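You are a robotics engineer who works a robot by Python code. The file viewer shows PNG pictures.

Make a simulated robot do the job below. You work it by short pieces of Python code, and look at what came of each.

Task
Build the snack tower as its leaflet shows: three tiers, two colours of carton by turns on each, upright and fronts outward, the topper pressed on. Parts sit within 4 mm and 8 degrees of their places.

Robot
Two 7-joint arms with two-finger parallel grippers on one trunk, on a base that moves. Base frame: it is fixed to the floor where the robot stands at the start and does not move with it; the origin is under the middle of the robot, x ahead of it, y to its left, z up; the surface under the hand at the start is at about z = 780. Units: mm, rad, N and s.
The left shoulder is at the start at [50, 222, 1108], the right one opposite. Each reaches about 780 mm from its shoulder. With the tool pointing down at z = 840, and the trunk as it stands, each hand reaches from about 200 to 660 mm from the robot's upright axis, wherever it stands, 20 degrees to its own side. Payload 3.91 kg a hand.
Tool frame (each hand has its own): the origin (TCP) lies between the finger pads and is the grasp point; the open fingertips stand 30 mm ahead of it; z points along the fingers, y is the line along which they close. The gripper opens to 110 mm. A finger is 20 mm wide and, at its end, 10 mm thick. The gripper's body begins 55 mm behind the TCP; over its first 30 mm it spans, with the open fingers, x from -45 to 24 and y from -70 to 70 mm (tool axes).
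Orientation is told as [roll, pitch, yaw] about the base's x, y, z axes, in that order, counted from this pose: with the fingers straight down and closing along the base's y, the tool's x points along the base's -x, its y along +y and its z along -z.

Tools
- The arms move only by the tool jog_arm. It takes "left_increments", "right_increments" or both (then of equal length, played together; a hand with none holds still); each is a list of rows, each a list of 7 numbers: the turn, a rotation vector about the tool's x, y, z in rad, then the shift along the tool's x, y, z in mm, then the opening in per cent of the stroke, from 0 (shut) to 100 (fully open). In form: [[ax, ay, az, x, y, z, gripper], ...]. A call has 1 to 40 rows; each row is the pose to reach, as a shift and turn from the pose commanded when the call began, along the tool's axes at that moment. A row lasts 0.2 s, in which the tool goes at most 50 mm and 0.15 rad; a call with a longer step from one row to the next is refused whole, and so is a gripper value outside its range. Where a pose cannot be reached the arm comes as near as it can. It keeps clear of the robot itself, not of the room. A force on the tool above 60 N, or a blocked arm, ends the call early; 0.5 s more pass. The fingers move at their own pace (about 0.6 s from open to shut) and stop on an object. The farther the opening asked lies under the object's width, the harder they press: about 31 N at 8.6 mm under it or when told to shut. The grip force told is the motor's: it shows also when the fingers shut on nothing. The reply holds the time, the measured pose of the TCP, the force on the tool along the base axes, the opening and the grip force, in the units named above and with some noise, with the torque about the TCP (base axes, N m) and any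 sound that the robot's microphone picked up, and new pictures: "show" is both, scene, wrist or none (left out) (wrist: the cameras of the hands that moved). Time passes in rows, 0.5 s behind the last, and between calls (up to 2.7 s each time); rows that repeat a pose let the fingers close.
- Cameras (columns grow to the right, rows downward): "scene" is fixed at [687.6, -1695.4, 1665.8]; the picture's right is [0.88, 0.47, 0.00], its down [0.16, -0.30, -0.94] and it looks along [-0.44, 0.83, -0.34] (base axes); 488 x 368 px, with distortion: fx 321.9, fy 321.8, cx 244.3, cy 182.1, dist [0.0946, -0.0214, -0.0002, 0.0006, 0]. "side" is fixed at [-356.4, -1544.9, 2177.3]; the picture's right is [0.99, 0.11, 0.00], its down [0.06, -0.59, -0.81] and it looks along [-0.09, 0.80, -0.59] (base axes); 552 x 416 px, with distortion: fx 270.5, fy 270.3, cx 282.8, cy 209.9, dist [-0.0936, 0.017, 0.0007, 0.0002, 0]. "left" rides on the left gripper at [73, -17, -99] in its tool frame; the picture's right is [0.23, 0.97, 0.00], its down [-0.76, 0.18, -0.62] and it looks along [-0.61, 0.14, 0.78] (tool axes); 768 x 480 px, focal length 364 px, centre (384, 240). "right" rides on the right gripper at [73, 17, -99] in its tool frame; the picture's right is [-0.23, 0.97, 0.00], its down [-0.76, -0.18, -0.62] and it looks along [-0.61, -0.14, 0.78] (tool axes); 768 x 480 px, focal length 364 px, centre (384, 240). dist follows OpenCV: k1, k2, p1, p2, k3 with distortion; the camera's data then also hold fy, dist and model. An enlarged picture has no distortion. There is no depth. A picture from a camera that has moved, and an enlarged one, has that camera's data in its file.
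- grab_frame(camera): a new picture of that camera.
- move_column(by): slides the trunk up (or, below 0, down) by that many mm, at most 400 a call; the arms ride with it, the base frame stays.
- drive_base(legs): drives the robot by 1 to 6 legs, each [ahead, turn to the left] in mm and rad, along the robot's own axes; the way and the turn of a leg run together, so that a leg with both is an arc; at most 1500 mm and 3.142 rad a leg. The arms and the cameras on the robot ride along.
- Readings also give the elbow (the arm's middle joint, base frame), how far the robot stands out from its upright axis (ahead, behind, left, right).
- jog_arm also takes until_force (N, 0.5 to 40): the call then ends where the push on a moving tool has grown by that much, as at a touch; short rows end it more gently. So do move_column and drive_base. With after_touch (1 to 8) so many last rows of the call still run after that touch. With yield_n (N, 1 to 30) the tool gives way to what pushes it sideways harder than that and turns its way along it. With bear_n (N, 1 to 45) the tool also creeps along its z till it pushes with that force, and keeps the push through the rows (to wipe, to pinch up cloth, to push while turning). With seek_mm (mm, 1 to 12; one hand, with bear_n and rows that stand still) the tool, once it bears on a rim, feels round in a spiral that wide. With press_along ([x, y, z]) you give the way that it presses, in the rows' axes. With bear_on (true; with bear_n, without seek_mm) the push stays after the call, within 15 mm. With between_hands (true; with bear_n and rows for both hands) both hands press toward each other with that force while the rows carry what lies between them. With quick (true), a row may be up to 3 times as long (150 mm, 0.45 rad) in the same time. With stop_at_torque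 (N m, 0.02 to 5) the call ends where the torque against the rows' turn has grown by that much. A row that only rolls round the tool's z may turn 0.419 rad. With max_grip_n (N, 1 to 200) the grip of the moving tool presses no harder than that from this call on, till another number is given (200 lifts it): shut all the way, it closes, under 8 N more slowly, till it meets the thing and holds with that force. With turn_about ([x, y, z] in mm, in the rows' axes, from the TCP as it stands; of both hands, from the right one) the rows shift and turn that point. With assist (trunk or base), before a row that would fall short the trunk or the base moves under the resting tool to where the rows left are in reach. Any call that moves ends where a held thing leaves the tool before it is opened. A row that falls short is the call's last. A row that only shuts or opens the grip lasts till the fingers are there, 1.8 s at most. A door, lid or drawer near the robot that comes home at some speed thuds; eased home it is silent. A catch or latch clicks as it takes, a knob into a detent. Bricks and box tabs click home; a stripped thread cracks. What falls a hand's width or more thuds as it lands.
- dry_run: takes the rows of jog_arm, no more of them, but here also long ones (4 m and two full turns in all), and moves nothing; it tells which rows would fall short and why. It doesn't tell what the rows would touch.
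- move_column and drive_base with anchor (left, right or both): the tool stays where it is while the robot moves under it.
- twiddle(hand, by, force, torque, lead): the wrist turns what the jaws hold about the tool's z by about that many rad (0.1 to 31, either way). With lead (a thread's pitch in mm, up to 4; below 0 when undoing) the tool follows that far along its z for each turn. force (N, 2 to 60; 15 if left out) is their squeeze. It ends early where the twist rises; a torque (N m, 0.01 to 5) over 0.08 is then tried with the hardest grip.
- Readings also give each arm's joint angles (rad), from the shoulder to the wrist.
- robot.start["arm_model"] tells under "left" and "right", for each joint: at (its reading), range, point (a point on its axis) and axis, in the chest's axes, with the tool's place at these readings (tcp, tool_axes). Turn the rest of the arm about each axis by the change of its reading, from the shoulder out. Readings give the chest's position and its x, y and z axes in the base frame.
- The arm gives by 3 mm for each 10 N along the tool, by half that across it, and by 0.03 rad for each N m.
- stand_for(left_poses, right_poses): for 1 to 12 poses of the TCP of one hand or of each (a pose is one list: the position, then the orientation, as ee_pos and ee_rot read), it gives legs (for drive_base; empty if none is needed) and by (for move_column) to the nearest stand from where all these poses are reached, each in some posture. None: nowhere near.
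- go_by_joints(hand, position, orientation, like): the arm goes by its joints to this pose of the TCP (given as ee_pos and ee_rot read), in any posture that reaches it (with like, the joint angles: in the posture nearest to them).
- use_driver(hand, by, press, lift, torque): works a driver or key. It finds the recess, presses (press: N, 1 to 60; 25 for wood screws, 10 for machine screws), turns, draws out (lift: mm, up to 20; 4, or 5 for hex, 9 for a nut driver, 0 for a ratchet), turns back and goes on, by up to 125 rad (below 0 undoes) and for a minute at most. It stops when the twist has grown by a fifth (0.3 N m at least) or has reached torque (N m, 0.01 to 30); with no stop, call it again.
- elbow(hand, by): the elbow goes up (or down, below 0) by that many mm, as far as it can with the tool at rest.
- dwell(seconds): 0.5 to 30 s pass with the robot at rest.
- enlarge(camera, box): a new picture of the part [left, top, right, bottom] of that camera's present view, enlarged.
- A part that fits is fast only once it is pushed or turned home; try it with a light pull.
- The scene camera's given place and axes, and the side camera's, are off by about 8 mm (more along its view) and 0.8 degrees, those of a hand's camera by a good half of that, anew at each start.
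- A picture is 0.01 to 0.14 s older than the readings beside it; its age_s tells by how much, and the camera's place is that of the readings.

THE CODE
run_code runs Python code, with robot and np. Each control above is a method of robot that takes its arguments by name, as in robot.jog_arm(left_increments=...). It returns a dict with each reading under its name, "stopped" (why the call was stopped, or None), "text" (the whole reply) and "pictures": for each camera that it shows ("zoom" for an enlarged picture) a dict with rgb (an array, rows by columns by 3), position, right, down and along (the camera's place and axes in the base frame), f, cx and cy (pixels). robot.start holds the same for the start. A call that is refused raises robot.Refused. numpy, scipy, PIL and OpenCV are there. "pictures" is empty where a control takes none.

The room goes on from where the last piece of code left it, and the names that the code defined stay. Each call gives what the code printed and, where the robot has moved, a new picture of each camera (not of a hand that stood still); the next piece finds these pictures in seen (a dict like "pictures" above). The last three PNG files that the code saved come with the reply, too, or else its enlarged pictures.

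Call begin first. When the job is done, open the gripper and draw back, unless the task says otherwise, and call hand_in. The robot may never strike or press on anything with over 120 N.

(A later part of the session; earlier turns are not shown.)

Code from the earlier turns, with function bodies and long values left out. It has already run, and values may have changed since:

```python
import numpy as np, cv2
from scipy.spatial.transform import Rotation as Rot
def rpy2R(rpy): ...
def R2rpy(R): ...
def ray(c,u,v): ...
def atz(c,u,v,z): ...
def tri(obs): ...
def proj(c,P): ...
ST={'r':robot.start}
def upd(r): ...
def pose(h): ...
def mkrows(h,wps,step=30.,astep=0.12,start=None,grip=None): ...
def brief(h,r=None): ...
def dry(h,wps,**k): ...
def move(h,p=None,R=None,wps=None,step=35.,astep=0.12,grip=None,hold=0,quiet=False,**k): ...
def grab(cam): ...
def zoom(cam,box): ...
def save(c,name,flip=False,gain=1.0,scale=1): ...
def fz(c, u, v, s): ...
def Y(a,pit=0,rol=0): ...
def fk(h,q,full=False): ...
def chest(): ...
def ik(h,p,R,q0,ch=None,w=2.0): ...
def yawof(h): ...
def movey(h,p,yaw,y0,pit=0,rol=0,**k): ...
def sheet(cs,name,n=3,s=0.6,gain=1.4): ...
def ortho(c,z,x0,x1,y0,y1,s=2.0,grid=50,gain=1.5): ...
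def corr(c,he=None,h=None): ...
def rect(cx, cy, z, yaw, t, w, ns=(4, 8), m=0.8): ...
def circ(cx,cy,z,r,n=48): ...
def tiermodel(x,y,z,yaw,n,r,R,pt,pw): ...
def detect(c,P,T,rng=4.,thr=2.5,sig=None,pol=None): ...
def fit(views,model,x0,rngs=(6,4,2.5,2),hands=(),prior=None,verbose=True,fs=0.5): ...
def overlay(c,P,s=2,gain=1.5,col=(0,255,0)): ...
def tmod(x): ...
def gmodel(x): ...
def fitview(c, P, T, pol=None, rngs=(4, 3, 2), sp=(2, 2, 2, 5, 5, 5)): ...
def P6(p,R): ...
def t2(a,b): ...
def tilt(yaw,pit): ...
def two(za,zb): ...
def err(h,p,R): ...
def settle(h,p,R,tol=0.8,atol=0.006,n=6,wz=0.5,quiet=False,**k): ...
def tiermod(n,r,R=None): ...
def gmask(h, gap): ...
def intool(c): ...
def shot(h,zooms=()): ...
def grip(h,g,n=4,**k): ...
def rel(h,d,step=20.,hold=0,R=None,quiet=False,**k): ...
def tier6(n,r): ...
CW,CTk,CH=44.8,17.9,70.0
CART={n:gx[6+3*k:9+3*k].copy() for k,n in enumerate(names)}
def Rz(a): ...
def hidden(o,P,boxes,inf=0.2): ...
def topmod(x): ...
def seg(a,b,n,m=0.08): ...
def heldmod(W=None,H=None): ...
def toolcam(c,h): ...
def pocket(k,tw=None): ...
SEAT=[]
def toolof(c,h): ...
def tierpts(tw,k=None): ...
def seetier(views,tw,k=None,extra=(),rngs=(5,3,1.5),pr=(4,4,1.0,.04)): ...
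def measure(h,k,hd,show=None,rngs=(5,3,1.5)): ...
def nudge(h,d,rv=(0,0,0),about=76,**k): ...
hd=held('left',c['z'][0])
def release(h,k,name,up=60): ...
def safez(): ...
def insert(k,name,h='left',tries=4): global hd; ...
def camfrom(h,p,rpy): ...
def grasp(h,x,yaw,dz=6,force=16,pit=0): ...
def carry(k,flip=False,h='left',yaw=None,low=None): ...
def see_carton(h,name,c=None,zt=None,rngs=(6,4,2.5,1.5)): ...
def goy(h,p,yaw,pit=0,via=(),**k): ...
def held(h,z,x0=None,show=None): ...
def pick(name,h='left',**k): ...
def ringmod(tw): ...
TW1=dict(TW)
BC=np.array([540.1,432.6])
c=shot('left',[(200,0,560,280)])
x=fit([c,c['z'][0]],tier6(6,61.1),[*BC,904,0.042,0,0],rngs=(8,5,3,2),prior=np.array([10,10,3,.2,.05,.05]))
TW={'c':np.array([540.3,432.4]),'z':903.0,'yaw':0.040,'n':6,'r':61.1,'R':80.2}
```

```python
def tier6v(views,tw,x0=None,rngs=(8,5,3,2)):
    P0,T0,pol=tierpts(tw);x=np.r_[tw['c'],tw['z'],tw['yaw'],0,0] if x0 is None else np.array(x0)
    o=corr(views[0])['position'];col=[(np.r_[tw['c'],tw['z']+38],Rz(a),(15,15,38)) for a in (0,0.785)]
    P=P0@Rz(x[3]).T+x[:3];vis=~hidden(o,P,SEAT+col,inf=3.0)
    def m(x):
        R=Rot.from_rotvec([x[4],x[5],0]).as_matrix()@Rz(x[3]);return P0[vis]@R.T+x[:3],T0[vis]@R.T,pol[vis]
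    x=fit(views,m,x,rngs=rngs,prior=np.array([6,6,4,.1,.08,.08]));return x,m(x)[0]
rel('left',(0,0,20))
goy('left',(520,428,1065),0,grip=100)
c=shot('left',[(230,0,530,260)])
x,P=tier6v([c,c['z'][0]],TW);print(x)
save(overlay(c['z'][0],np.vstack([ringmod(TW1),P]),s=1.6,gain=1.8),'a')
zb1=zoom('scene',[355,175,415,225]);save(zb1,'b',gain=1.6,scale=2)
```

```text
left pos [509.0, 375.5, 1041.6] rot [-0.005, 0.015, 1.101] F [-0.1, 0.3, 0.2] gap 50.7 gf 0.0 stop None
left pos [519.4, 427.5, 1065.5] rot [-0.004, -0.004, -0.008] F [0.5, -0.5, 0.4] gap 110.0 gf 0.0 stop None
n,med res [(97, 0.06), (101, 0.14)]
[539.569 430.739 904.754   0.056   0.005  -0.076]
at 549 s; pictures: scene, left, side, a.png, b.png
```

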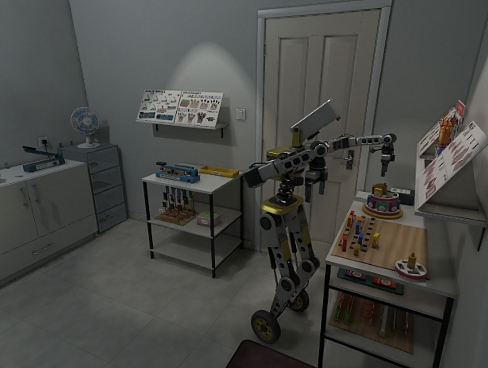

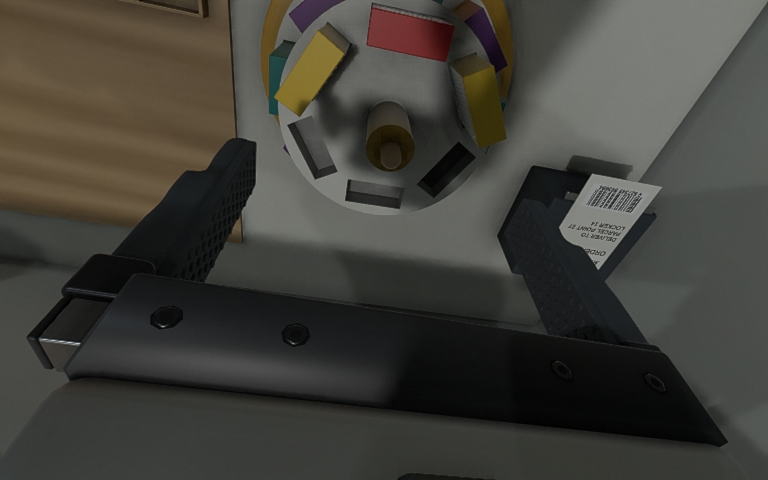

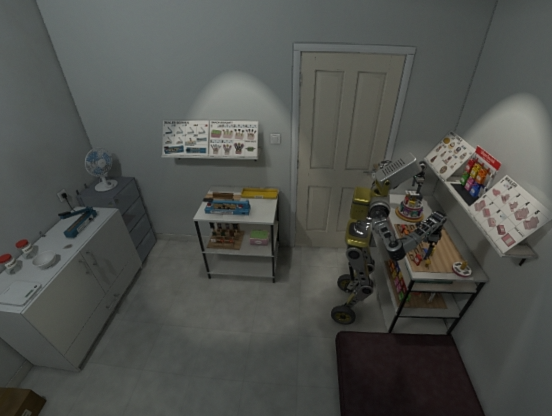

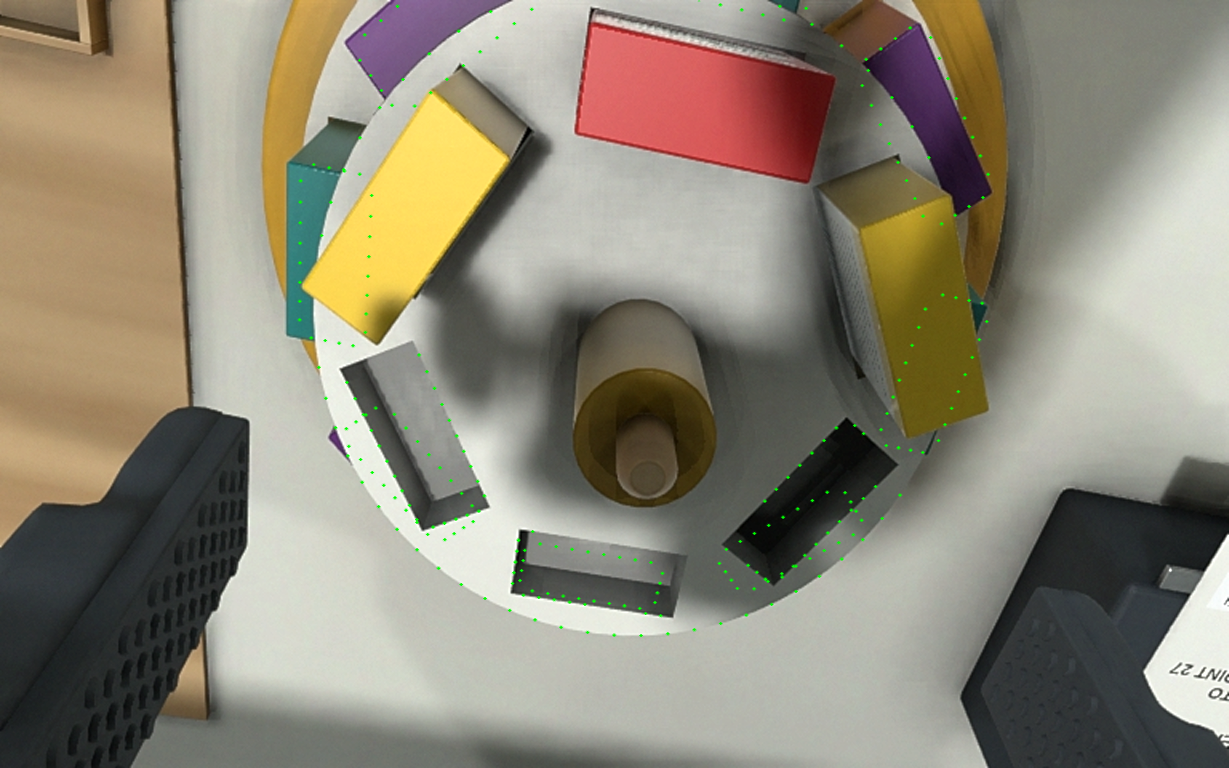

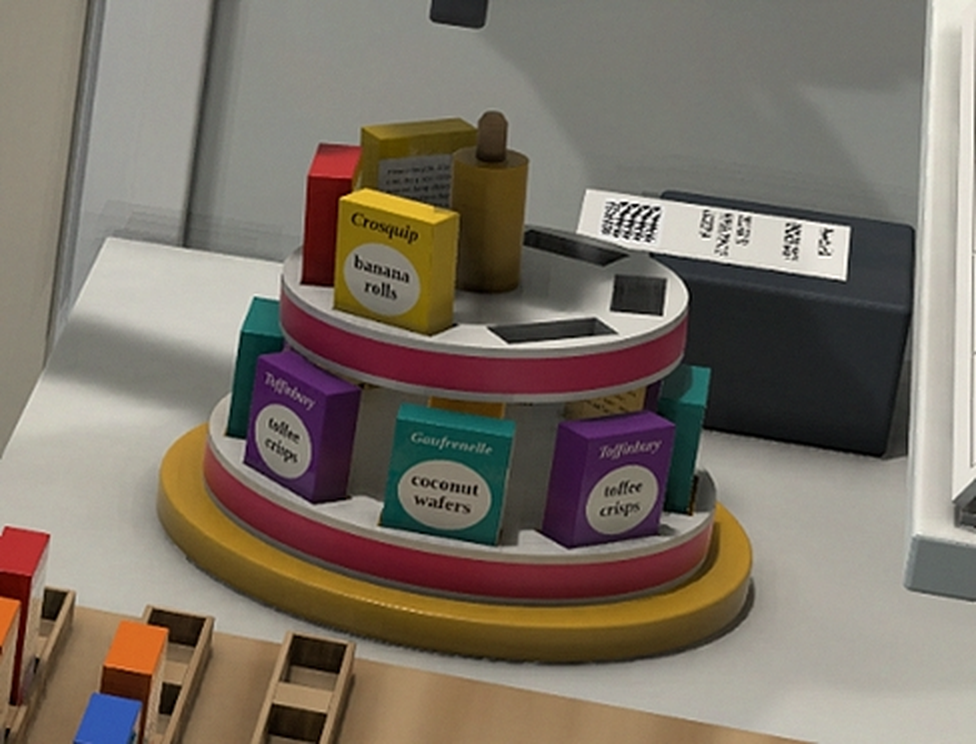

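```python
TW['yaw']=x[3];TW['tilt']=x[4:6].copy();TW['c']=x[:2].copy();TW['z']=x[2]
def tR(tw): return Rot.from_rotvec([*tw.get('tilt',(0,0)),0]).as_matrix()
def pocket3(k,tw=None):
    tw=tw or TW;a=tw['yaw']+k*2*np.pi/tw['n'];R=tR(tw)@Rz(a)
    return np.r_[tw['c'],tw['z']]+R@[tw['r'],0,0],R
def seetier6(views,tw,k=None,extra=(),rngs=(5,3,1.5)):
    P0,T0,pol=tierpts(tw,k);o=corr(views[0])['position'];n=tR(tw)[:,2]
    col=[(np.r_[tw['c'],tw['z']]+n*38,tR(tw)@Rz(a),(15,15,38)) for a in (0,0.785)]
    def tf(x): return Rot.from_rotvec([x[4],x[5],0]).as_matrix()@Rz(x[3])
    best=None
    t0=np.array(tw.get('tilt',(0,0)),float)
    for ti in ([t0,t0*0] if np.abs(t0).max()>0.02 else [t0]):
        x=np.r_[tw['c'],tw['z'],tw['yaw'],ti]
        for i,rg in enumerate([rngs[:2],rngs[2:]]):
            P=P0@tf(x).T+x[:3];vis=~hidden(o,P,list(extra)+SEAT+col,inf=(2.0,0.7)[i])
            def m(x): return P0[vis]@tf(x).T+x[:3],T0[vis]@tf(x).T,pol[vis]
            x=fit(views,m,x,rngs=rg,prior=np.array([4,4,1.5,.04,.02,.02]),verbose=False)
        P,T,pl=m(x);st=[]
        for v in views:
            idx,q,nn=detect(v,P,T,3,pol=pl);res=((proj(corr(v),P[idx])-q)*nn).sum(1)/max(1,v['f']/364.4*.7);st.append((int((np.abs(res)<0.5).sum()),len(idx)))
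        sc=sum(s[0] for s in st)/max(1,sum(s[1] for s in st))
        if best is None or sc>best[0]: best=(sc,x,P,st)
    return best[1:]
def measure6(h,k,hd,show='a',rngs=(5,3,1.5)):
    c=shot(h,[(300,70,480,183)]);z=c['z'][0]
    p,R=toolof(c,h);x,bot,Rc,_=hd
    B=p+R@bot;RC=R@Rc;box=(p+R@(x[:3]+bot)/2,RC,(CTk/2,CW/2,CH/2))
    tx,P,st=seetier6([c,z],TW,k,[box],rngs=rngs)
    tw=dict(TW,c=tx[:2],z=tx[2],yaw=tx[3],tilt=tx[4:6]);pk,Rp=pocket3(k,tw)
    l=Rp.T@(pk-B);gap=-l[2]
    ax=Rp.T@RC[:,0];dy=(-np.arctan2(ax[1],ax[0])+np.pi/2)%np.pi-np.pi/2
    n=Rp[:,2];nt=n*0.6+np.array([0,0,0.4]);nt/=np.linalg.norm(nt);tl=np.cross(-RC[:,2],nt)
    print('  off',l[:2],'gap %.1f dyaw %.3f'%(gap,dy),'tilt',tl[:2],'tier',tx,st)
    if show:
        Ph=heldmod()[0]@Rc.T+x[:3];save(overlay(z,np.vstack([P,Ph@R.T+p]),s=1.3,gain=1.8),show)
    return l[:2],gap,dy,tl,tw,st,Rp
def good(st): return sum(s[0] for s in st)>0.72*sum(s[1] for s in st) and st[1][0]>15
def align6(k,h='left'):
    global hd
    c=shot(h,[(290,100,500,270)]);hd=held(h,c['z'][0]);print('held',hd[0],hd[1],hd[3]);assert hd[3]>52
    d,gap,dy,tl,tw,st,Rp=measure6(h,k,hd,rngs=(7,3,1.5))
    for i in range(10):
        assert good(st) and np.abs(d).max()<8,'tier fit'
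        TW.update(tw)
        if np.abs(d).max()<0.55 and abs(dy)<0.012 and 1<gap<6 and np.abs(tl).max()<0.02: return gap,Rp
        nudge(h,Rp@np.r_[d*(1 if np.abs(d).max()>2 else 0.7),(3.5-gap)*(1 if abs(gap-3.5)>3 else 0.5)],(tl+[0,0,dy])*0.8)
        d,gap,dy,tl,tw,st,Rp=measure6(h,k,hd)
    raise Exception('no alignment')
def insert6(k,name,h='left',tries=4):
    for t in range(tries):
        gap,Rp=align6(k,h);n=Rp[:,2];p0=pose(h)[0]
        r=rel(h,-n*(gap+7),step=1.5,until_force=2.5,quiet=True)
        d,g2,dy,tl,tw,st,Rp2=measure6(h,k,hd)
        if g2>-3 or r['stopped'] and g2>-4.5:
            print('on the rim');rel(h,n*(gap+5 if not r['stopped'] else 5),quiet=True,hold=1);continue
        TW.update(tw)
        r=rel(h,-n*(20.5+g2)+Rp@np.r_[d*0.5,0],step=1.5,until_force=3,quiet=True)
        dep=(p0-pose(h)[0])@n-gap;print('depth %.1f'%dep,r[h+'_contact_force'])
        assert dep>16.5,'stuck part way'
        return release(h,k,name)
    raise Exception('not in')
CART['LY']=np.array([567.0,-62.0,-0.186])
pick('LY');save(ST['pickpic'],'b',gain=1.6,flip=True)
```

```text
LY seen [566.674 -61.045 856.5    -0.197] moved [-0.326  0.955] inl 40 / 40
settled 0 [566.5 -60.3 860.7] err [ 0.174 -0.745  1.8  ] [0.    0.    0.003]
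left pos [566.2, -60.4, 860.6] rot [0.004, -0.006, -0.198] F [-1.1, 0.1, 0.2] gap 43.5 gf 14.8 stop None
in hand [-0.856 -0.545  5.644 -0.005  0.001 -0.004] [-0.768 -0.201 75.643] 71
at 559 s; pictures: scene, left, side, b.png
```

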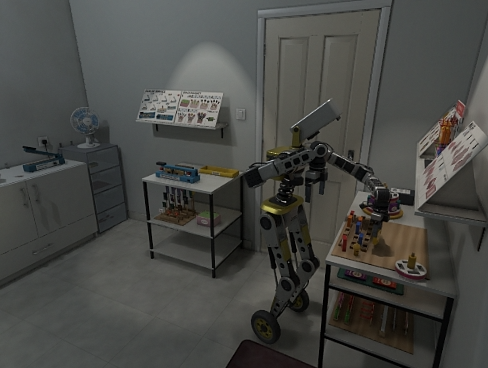

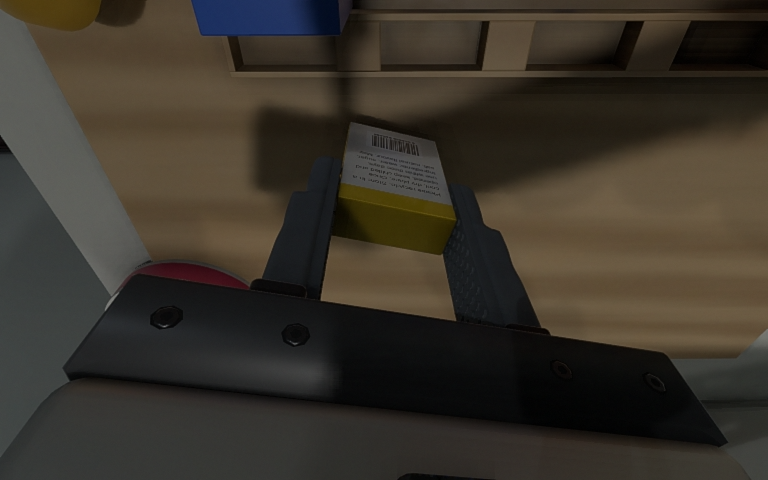

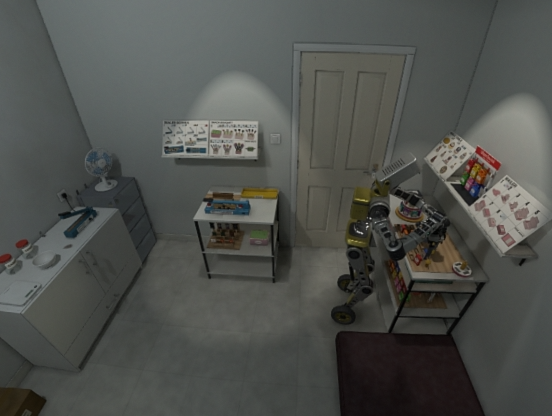

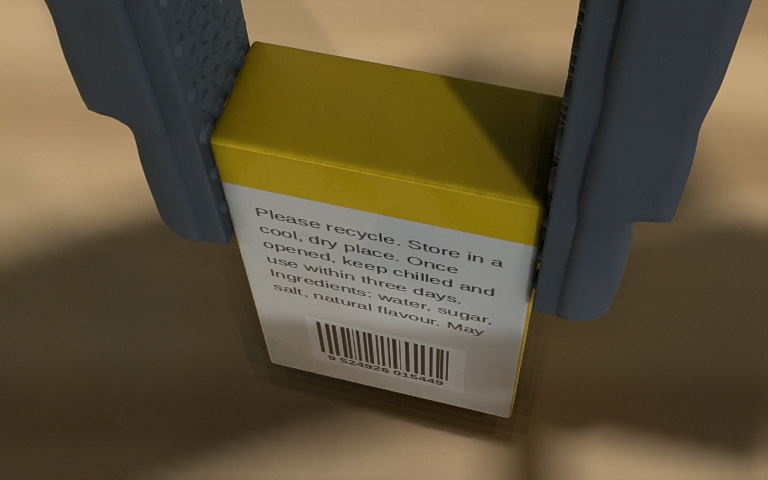

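```python
carry(0,flip=True);gap,Rp=align6(0)
```

```text
held [-0.929 -0.435  5.698 -0.003  0.002 -0.004] [-0.82  -0.222 75.697] 71
  off [-2.689  0.406] gap 13.8 dyaw -0.011 tilt [-0.004 -0.05 ] tier [538.311 431.62  903.784   0.056   0.004  -0.078] [(99, 103), (42, 51)]
  off [0.712 1.053] gap 4.0 dyaw -0.001 tilt [ 0.007 -0.011] tier [539.461 431.795 904.196   0.058   0.005  -0.078] [(89, 90), (31, 37)]
  off [ 0.469 -0.128] gap 2.8 dyaw -0.002 tilt [0.001 0.001] tier [538.702 431.315 904.297   0.056   0.007  -0.078] [(100, 100), (40, 48)]
at 570 s; pictures: scene, left, side, a.png
```

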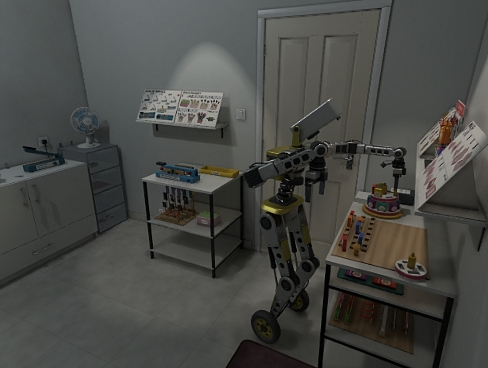

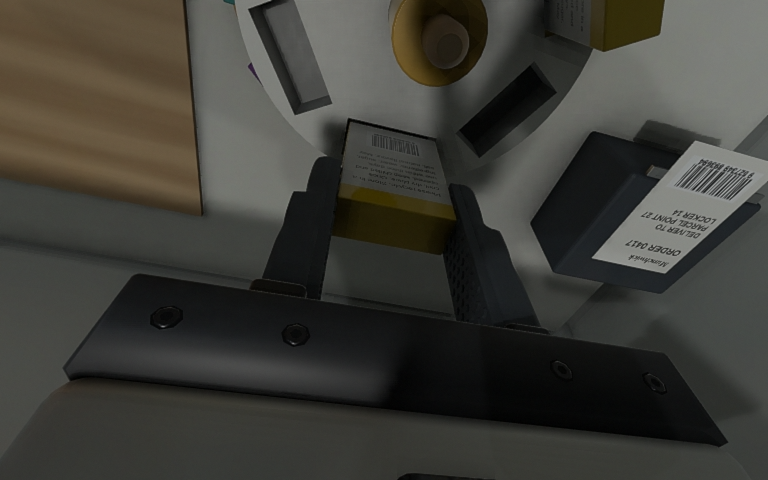

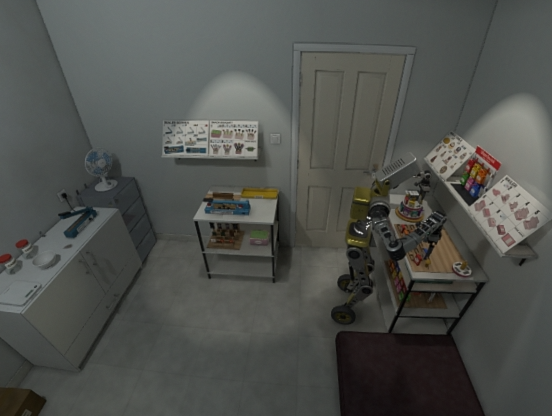

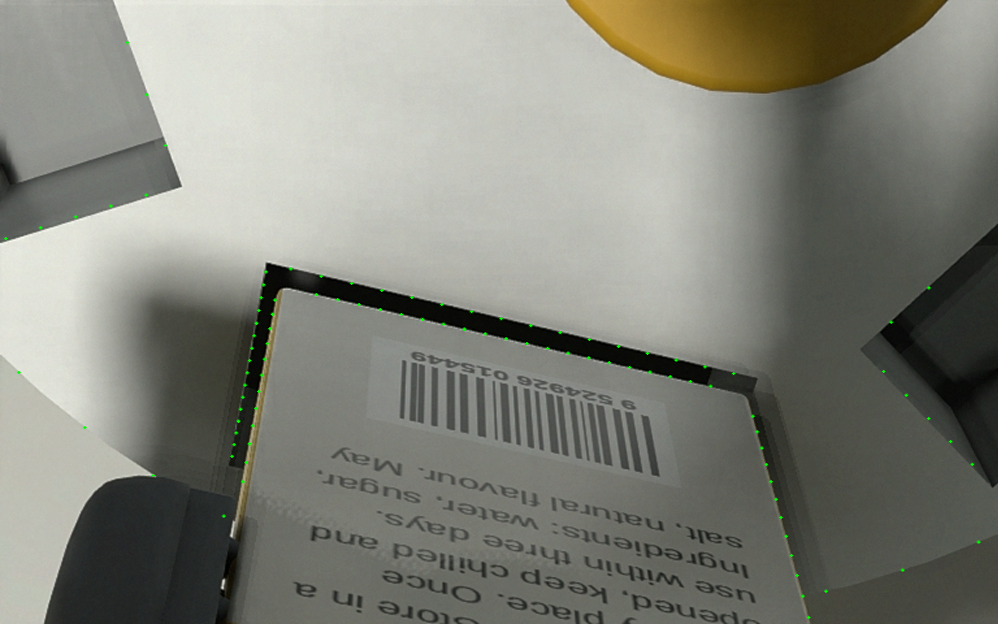

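```python
insert6(0,'LY')
def look(z=None):
    z=z or TW['z']+160;p=pose('left')[0]
    goy('left',(520,428,z),0,via=[(min(p[0],540),p[1],max(p[2],z-30))],grip=100,quiet=True)
    c=shot('left',[(230,0,530,260)])
    x,P,st=seetier6([c,c['z'][0]],TW,rngs=(8,4,1.5));print(x,st)
    if good(st): TW.update(c=x[:2],z=x[2],yaw=x[3],tilt=x[4:6])
    save(overlay(c['z'][0],P,s=1.6,gain=1.8),'b');return c
c=look()
```

```text
held [-0.918 -0.505  5.716 -0.004  0.002 -0.005] [-0.808 -0.211 75.715] 72
  off [ 0.475 -0.166] gap 3.0 dyaw -0.003 tilt [0.    0.002] tier [538.722 431.383 904.292   0.056   0.008  -0.077] [(100, 101), (44, 48)]
  off [-0.173 -0.471] gap -8.1 dyaw -0.003 tilt [-0.001  0.001] tier [537.893 430.632 903.643   0.058   0.006  -0.075] [(89, 93), (30, 40)]
depth 19.2 [0.1, -0.3, 0.7]
left pos [597.4, 434.4, 964.0] rot [-0.002, -0.048, 0.054] F [-0.3, -0.3, 0.2] gap 50.7 gf 0.0 stop None
[541.592 432.045 902.713   0.059   0.005  -0.003] [(100, 105), (99, 110)]
at 581 s; pictures: scene, left, side, a.png, b.png
```

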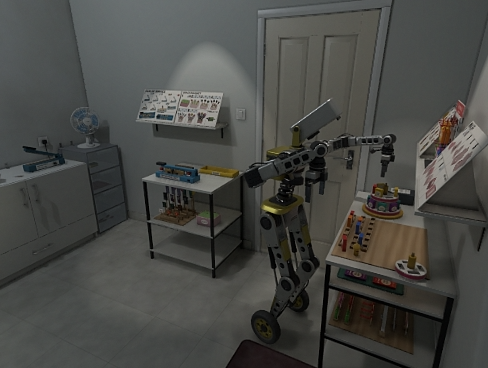

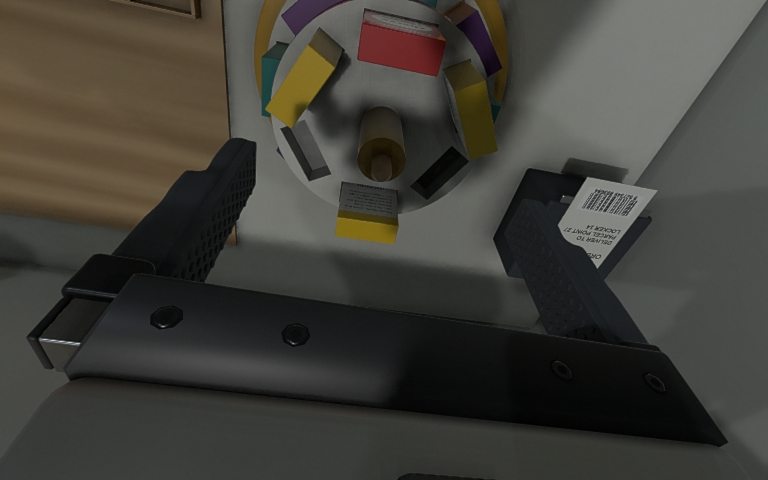

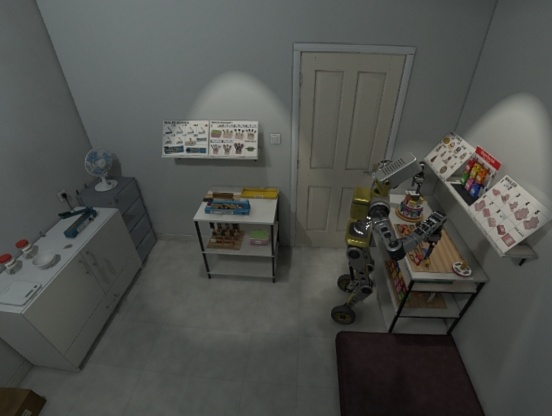

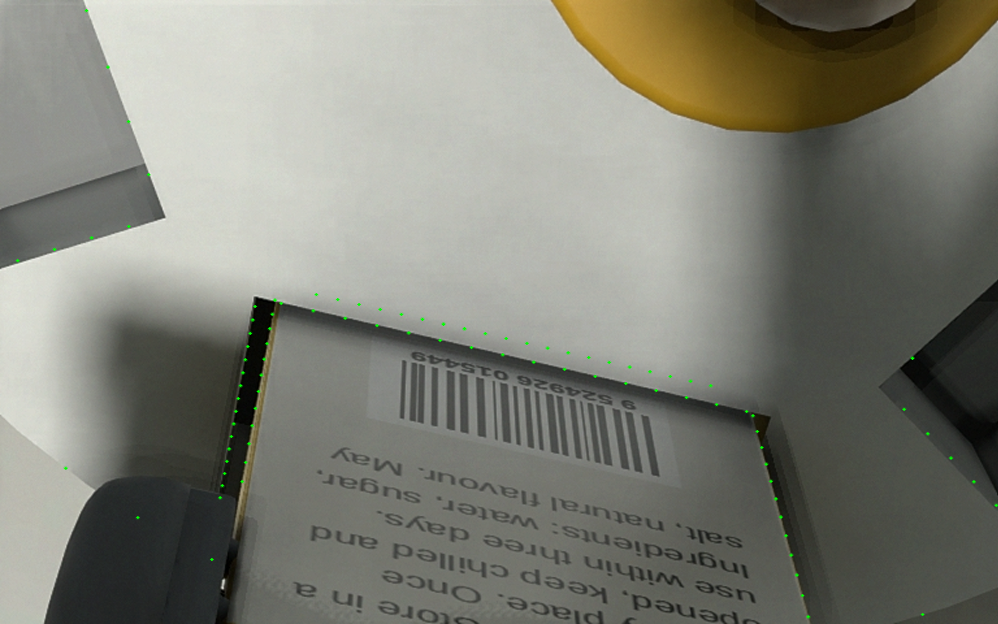

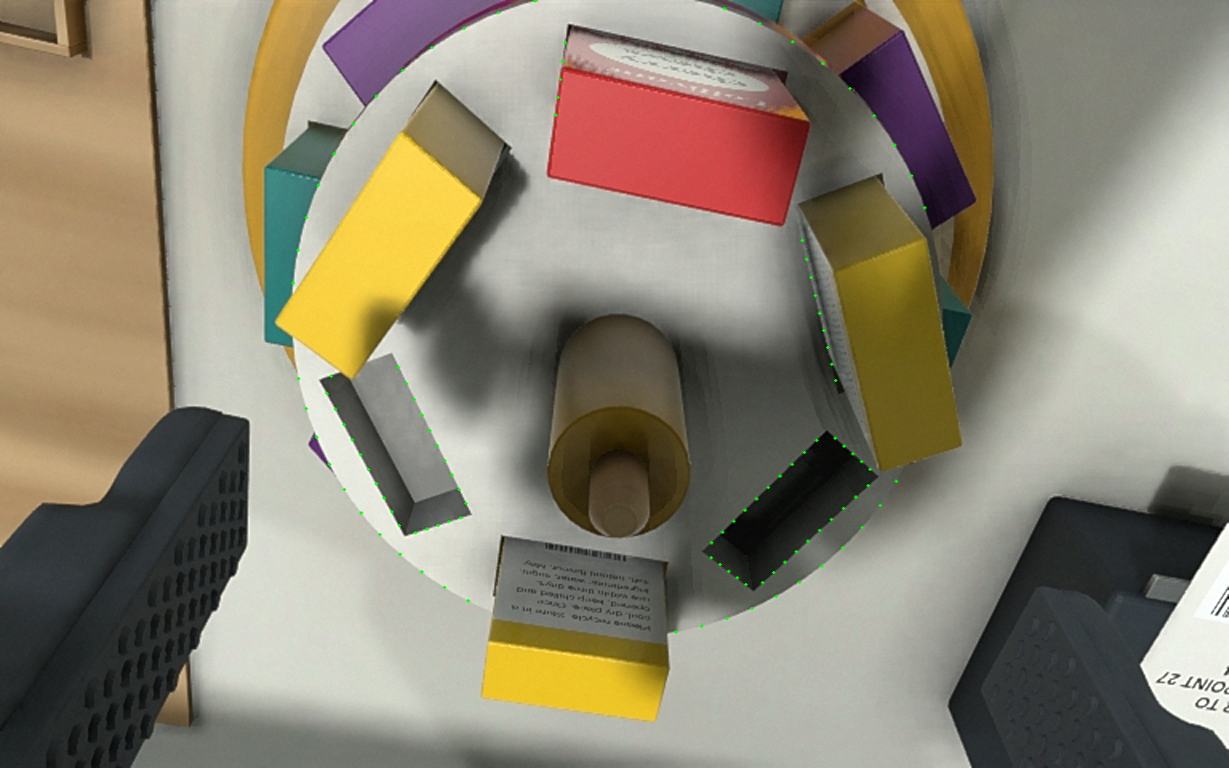

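```python
TW['c']=np.array([540.4,432.2])
pick('A2');carry(1);insert6(1,'A2')
```

```text
A2 seen [404.257 161.36  856.5     0.044] moved [ 0.873 -0.71 ] inl 40 / 40
settled 1 [403.2 161.2 861.9] err [1.057 0.16  0.6  ] [-0.006 -0.001  0.004]
left pos [403.1, 161.5, 862.1] rot [0.002, 0.006, 0.039] F [-0.6, -0.4, -0.5] gap 43.7 gf 14.8 stop None
in hand [-2.031 -0.627  5.974  0.001 -0.007 -0.008] [-2.505 -0.668 75.973] 72
held [-2.333 -0.349  6.261  0.005 -0.004 -0.004] [-2.63  -0.722 76.259] 69
  off [ 2.562 -0.31 ] gap 16.2 dyaw 0.004 tilt [ 0.    -0.006] tier [541.391 431.98  903.138   0.059  -0.004  -0.005] [(84, 97), (49, 63)]
  off [-1.784  0.188] gap 4.0 dyaw 0.005 tilt [ 0.001 -0.008] tier [540.74  432.205 901.885   0.059  -0.003  -0.012] [(56, 58), (30, 30)]
  off [-0.186  0.004] gap 3.6 dyaw -0.003 tilt [-0.006  0.005] tier [540.799 431.452 901.663   0.059  -0.008  -0.002] [(65, 74), (34, 40)]
  off [ 0.692 -0.112] gap -6.6 dyaw -0.003 tilt [-0.006  0.   ] tier [541.238 432.229 902.692   0.06   -0.006  -0.005] [(44, 65), (30, 37)]
depth 19.9 [0.5, 0.7, 0.8]
left pos [569.0, 488.2, 958.3] rot [0.01, 0.007, -2.035] F [-0.6, 0.3, 0.7] gap 50.5 gf 0.1 stop None
at 611 s; pictures: scene, left, side, a.png
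```

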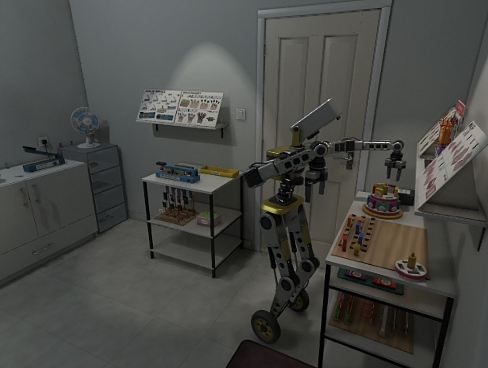

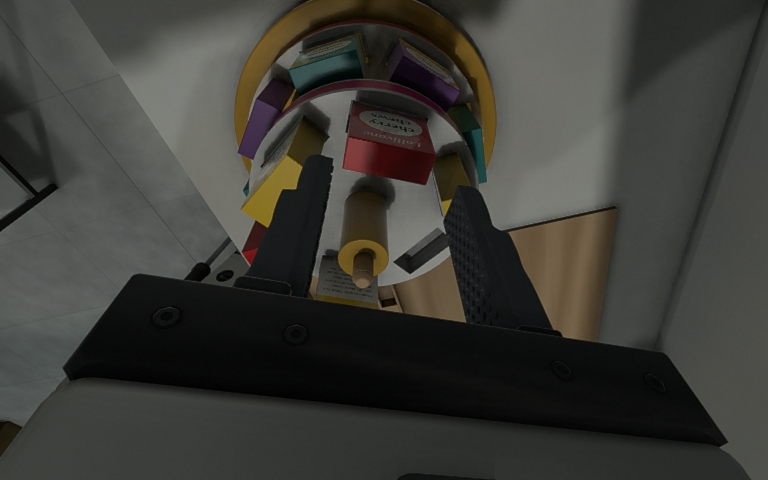

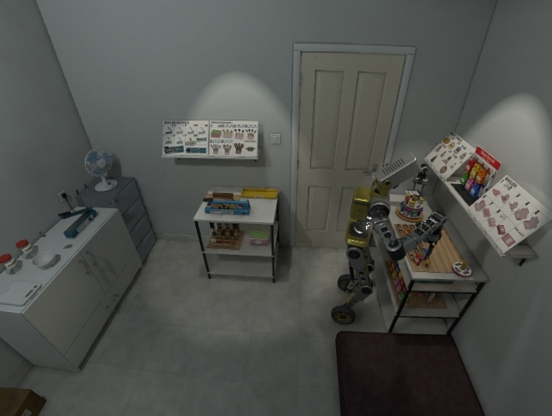

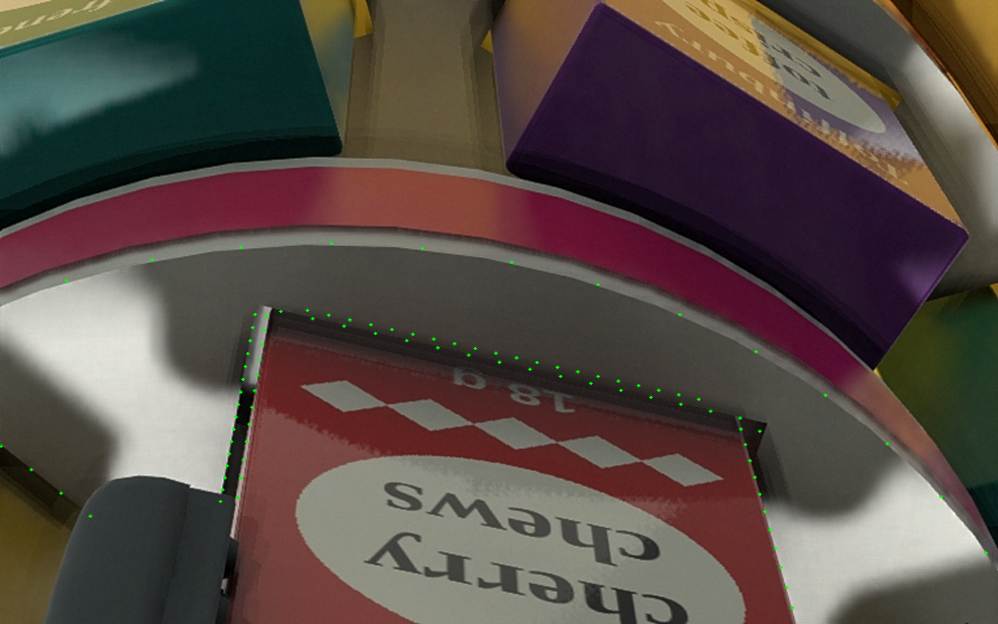

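```python
move('left',(540,470,1030),quiet=True)
goy('left',(440,-150,960),0.3,via=[(500,250,1030)],grip=100)
c=shot('left',[(240,40,540,280)])
x=fit([c],lambda x:topmod([x[0],x[1],856.5,x[2]]),[431,-166,0.4],rngs=(12,8,4,2),prior=np.array([8,8,.2]));print(x)
save(overlay(c['z'][0],topmod([x[0],x[1],856.5,x[2]])[0],s=1.6,gain=1.5),'a');cTop1=c
```

```text
left pos [442.1, -150.4, 964.0] rot [-0.006, 0.003, 0.3] F [0.7, 0.0, -0.3] gap 110.3 gf 0.0 stop None
n,med res [(40, 0.14)]
[ 432.106 -167.766    0.323]
at 617 s; pictures: scene, left, side, a.png
```

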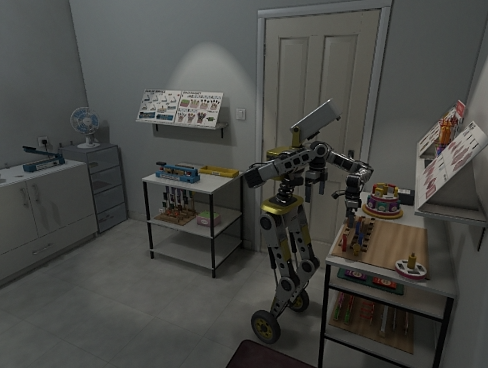

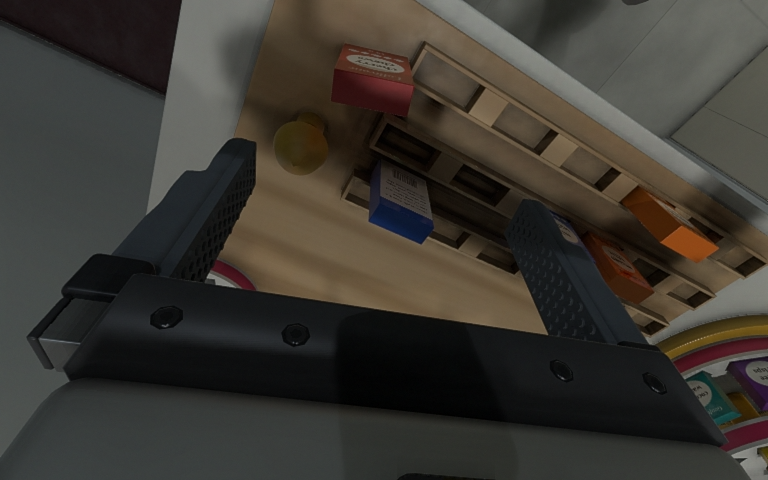

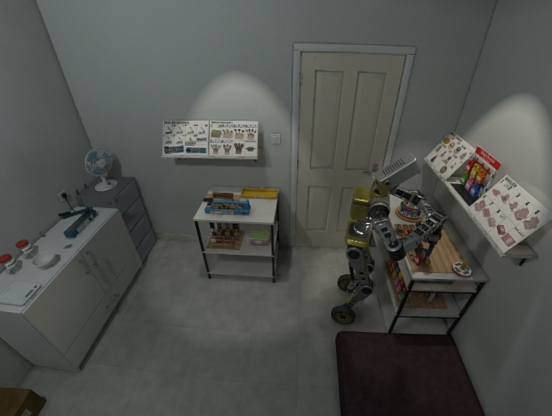

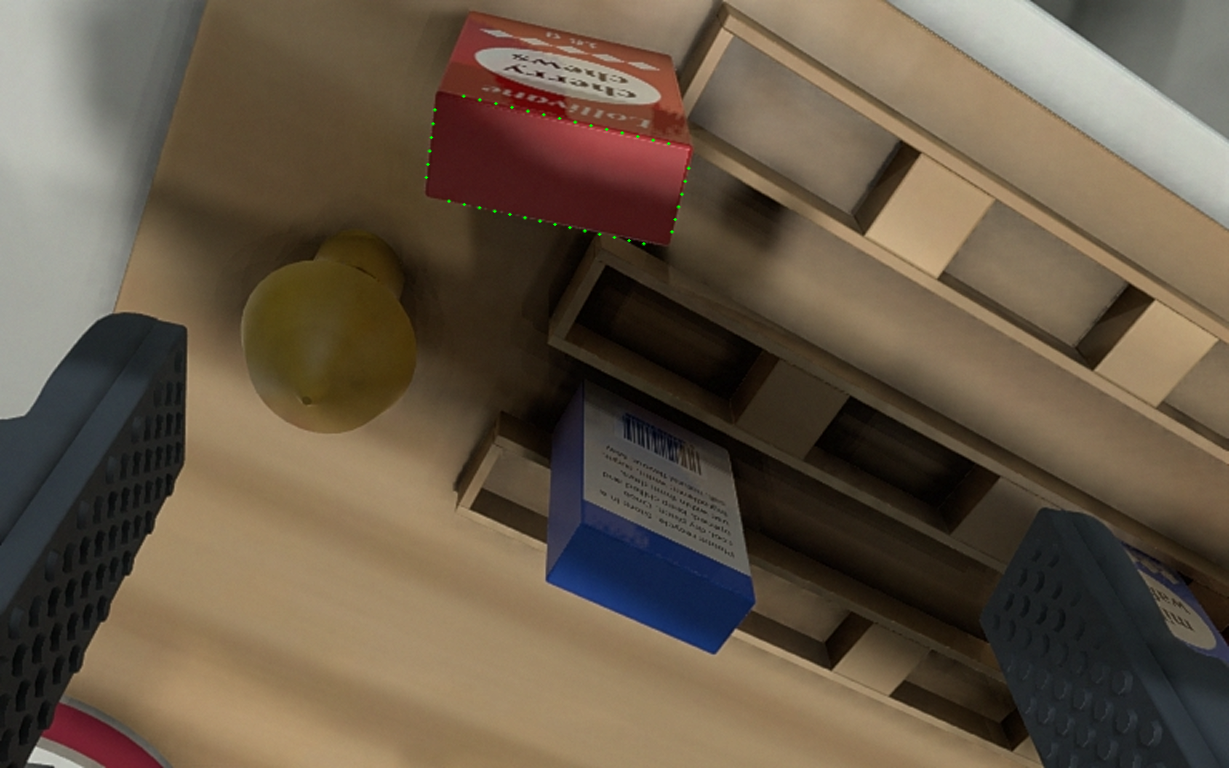

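```python
CART['LR']=x.copy()
pick('LR');carry(5,low=[(530,320,1042)]);insert6(5,'LR')
c=look()
```

```text
LR seen [ 433.114 -167.882  856.5      0.339] moved [ 1.009 -0.117] inl 40 / 40
settled 1 [ 433.  -168.4  861.4] err [0.114 0.518 1.1  ] [-0.002 -0.004  0.004]
left pos [432.9, -168.4, 861.4] rot [0.003, 0.005, 0.335] F [0.3, 0.4, 0.2] gap 43.7 gf 14.9 stop None
in hand [-0.419 -0.156  7.2    0.002 -0.007 -0.006] [-0.91  -0.293 77.199] 65
held [ 0.003 -0.468  6.749  0.001 -0.009 -0.005] [-0.629 -0.545 76.746] 69
  off [0.885 0.45 ] gap 13.4 dyaw -0.005 tilt [-0.006 -0.004] tier [542.137 432.904 903.31    0.056   0.003  -0.   ] [(71, 87), (51, 54)]
  off [-0.103  0.647] gap -0.2 dyaw -0.023 tilt [-0.018 -0.008] tier [542.333 431.226 904.35    0.039  -0.018  -0.003] [(43, 77), (31, 33)]
Traceback (most recent call last):
  File "code70", line 3, in <module>
    pick('LR');carry(5,low=[(530,320,1042)]);insert6(5,'LR')
                                             ~~~~~~~^^^^^^^^
  File "code65", line 52, in insert6
    gap,Rp=align6(k,h);n=Rp[:,2];p0=pose(h)[0]
           ~~~~~~^^^^^
  File "code65", line 44, in align6
    assert good(st) and np.abs(d).max()<8,'tier fit'
           ^^^^^^^^^^^^^^^^^^^^^^^^^^^^^^
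AssertionError: tier fit
at 640 s; pictures: scene, left, side, a.png
```

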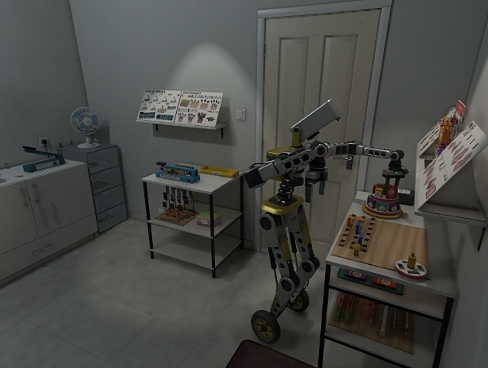

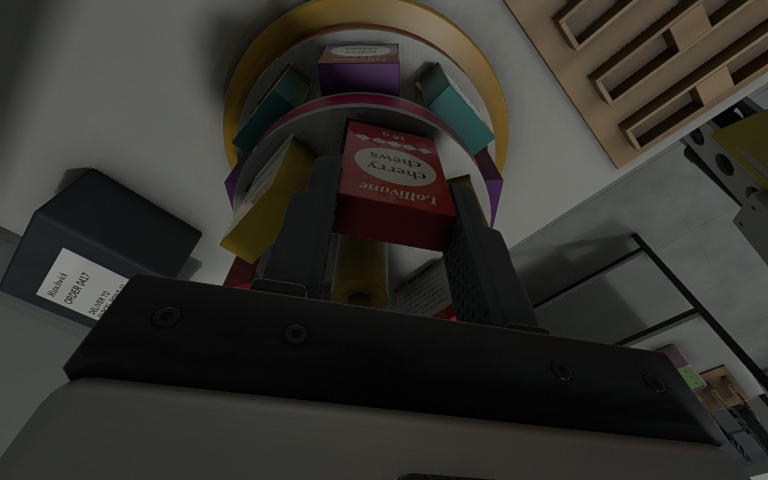

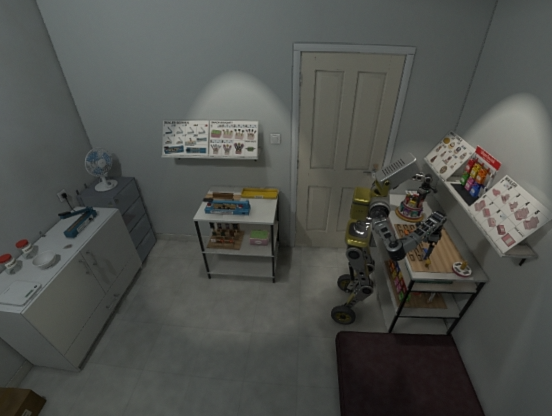

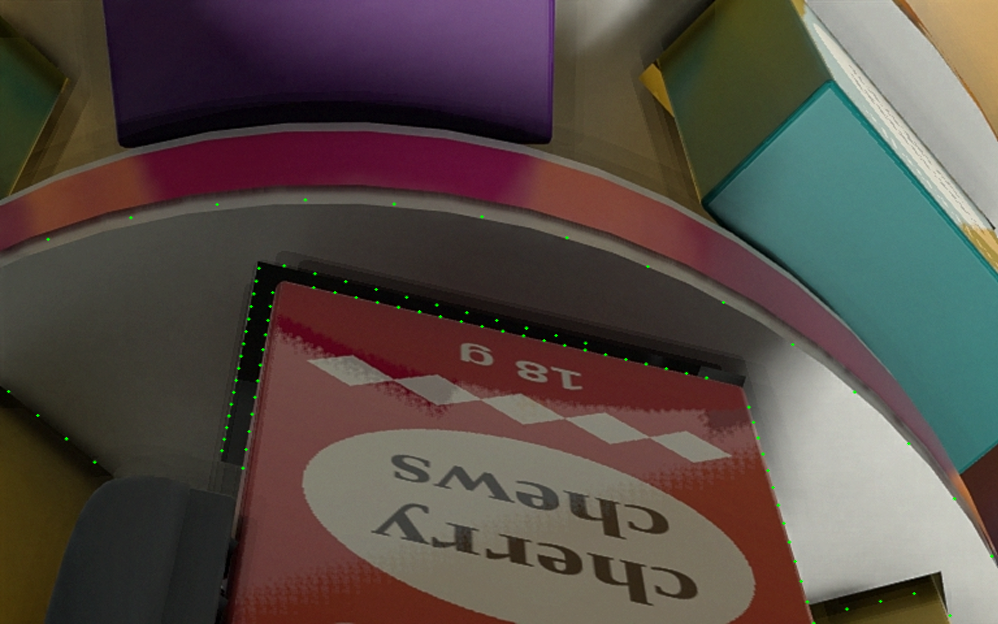

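```python
LEVEL=[True]
def seetier6(views,tw,k=None,extra=(),rngs=(5,3,1.5)):
    P0,T0,pol=tierpts(tw,k);o=corr(views[0])['position'];n=tR(tw)[:,2]
    col=[(np.r_[tw['c'],tw['z']]+n*38,tR(tw)@Rz(a),(15,15,38)) for a in (0,0.785)]
    def tf(x): return Rot.from_rotvec([x[4],x[5],0]).as_matrix()@Rz(x[3])
    best=None
    t0=np.array(tw.get('tilt',(0,0)),float)
    opts=[(t0*0,0.003,dd) for dd in (0,1,-1)]+[(t0,0.02,0)]
    ur=corr(views[0])['along'][:2];ur=ur/np.linalg.norm(ur)
    for ti,pt,dd in opts:
        x=np.r_[tw['c']+ur*dd,tw['z'],tw['yaw'],ti]
        for i,rg in enumerate([rngs[:2],rngs[2:]]):
            P=P0@tf(x).T+x[:3];vis=~(hidden(o,P,SEAT+col,inf=(2.5,1.5)[i])|hidden(o,P,list(extra),inf=0.2))
            def m(x): return P0[vis]@tf(x).T+x[:3],T0[vis]@tf(x).T,pol[vis]
            x=fit(views,m,x,rngs=rg,prior=np.array([4,4,1.0,.03,pt,pt]),verbose=False)
        P,T,pl=m(x);st=[]
        for v in views:
            idx,q,nn=detect(v,P,T,3,pol=pl);res=((proj(corr(v),P[idx])-q)*nn).sum(1)/max(1,v['f']/364.4*.7);st.append((int((np.abs(res)<0.5).sum()),len(idx)))
        sc=sum(s[0] for s in st)-0.5*sum(s[1]-s[0] for s in st)-(3 if pt>0.01 else 0)
        if best is None or sc>best[0]: best=(sc,x,P,st)
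    return best[1:]
o=measure6('left',5,hd)
```

```text
off [-1.281  0.579] gap 3.2 dyaw -0.005 tilt [-0.008 -0.005] tier [540.722 431.703 901.987   0.056  -0.002   0.001] [(47, 61), (30, 36)]
at 641 s; pictures: scene, side, a.png
```

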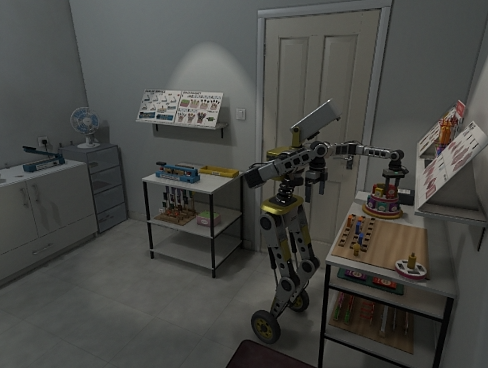

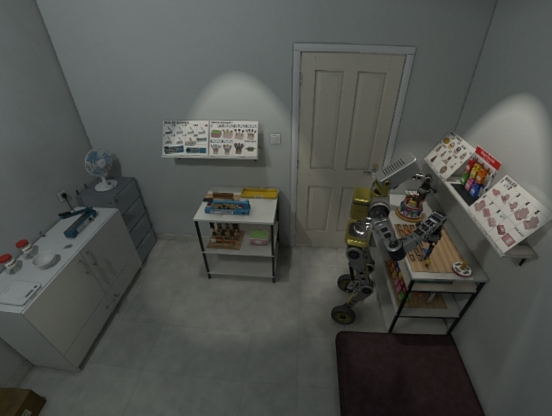

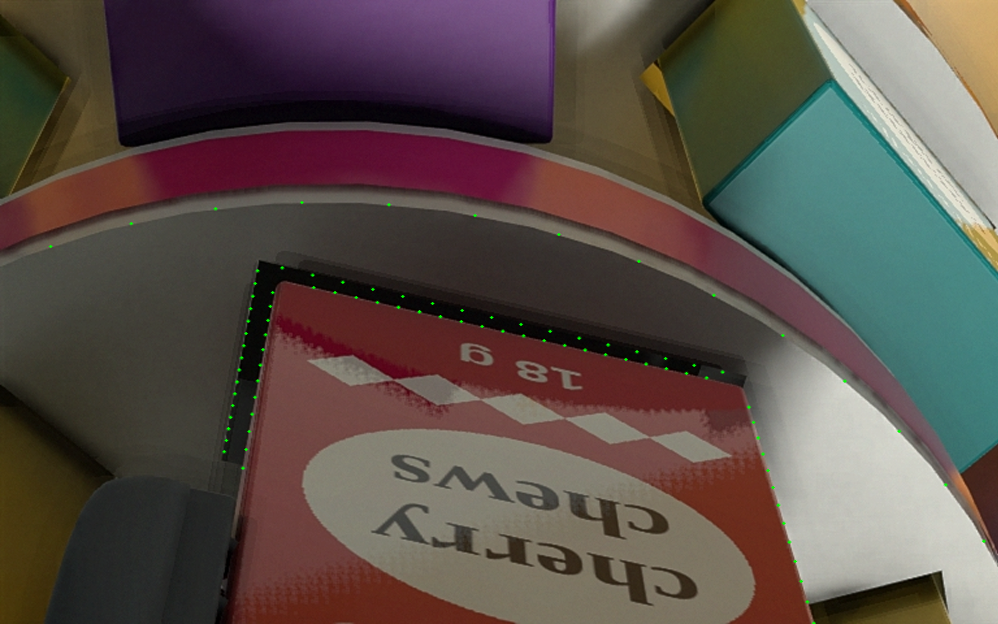

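```python
_detect=detect
def detect(c,P,T,rng=4.,thr=None,sig=None,pol=None):
    return _detect(c,P,T,rng,thr=(1.0 if c['f']>700 else 2.0) if thr is None else thr,sig=sig,pol=pol)
TW.update(c=np.array([540.7,431.7]),z=902.5,yaw=0.057,tilt=np.zeros(2))
insert6(5,'LR')
c=look()
```

```text
held [-0.037 -0.433  6.754  0.002 -0.009 -0.003] [-0.648 -0.585 76.751] 69
  off [-1.399  0.528] gap 3.7 dyaw -0.002 tilt [-0.007 -0.005] tier [540.622 431.693 901.599   0.057   0.     -0.001] [(50, 67), (38, 43)]
  off [ 0.819 -0.374] gap 2.5 dyaw -0.012 tilt [-0.049 -0.035] tier [541.107 431.729 898.278   0.048  -0.081  -0.056] [(51, 73), (42, 46)]
  off [-0.587 -0.065] gap 5.0 dyaw 0.011 tilt [0.042 0.033] tier [541.326 432.157 903.224   0.057   0.001   0.001] [(62, 76), (45, 46)]
  off [-0.626  0.389] gap 4.3 dyaw 0.003 tilt [0.007 0.001] tier [541.063 431.704 902.417   0.058   0.001  -0.003] [(45, 71), (41, 46)]
  off [ 0.158 -0.515] gap 3.2 dyaw 0.004 tilt [-0.006 -0.002] tier [539.877 432.552 902.124   0.058  -0.01   -0.001] [(45, 74), (39, 48)]
Traceback (most recent call last):
  File "code72", line 6, in <module>
    insert6(5,'LR')
    ~~~~~~~^^^^^^^^
  File "code65", line 52, in insert6
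    gap,Rp=align6(k,h);n=Rp[:,2];p0=pose(h)[0]
           ~~~~~~^^^^^
  File "code65", line 44, in align6
    assert good(st) and np.abs(d).max()<8,'tier fit'
           ^^^^^^^^^^^^^^^^^^^^^^^^^^^^^^
AssertionError: tier fit
at 646 s; pictures: scene, side, a.png
```

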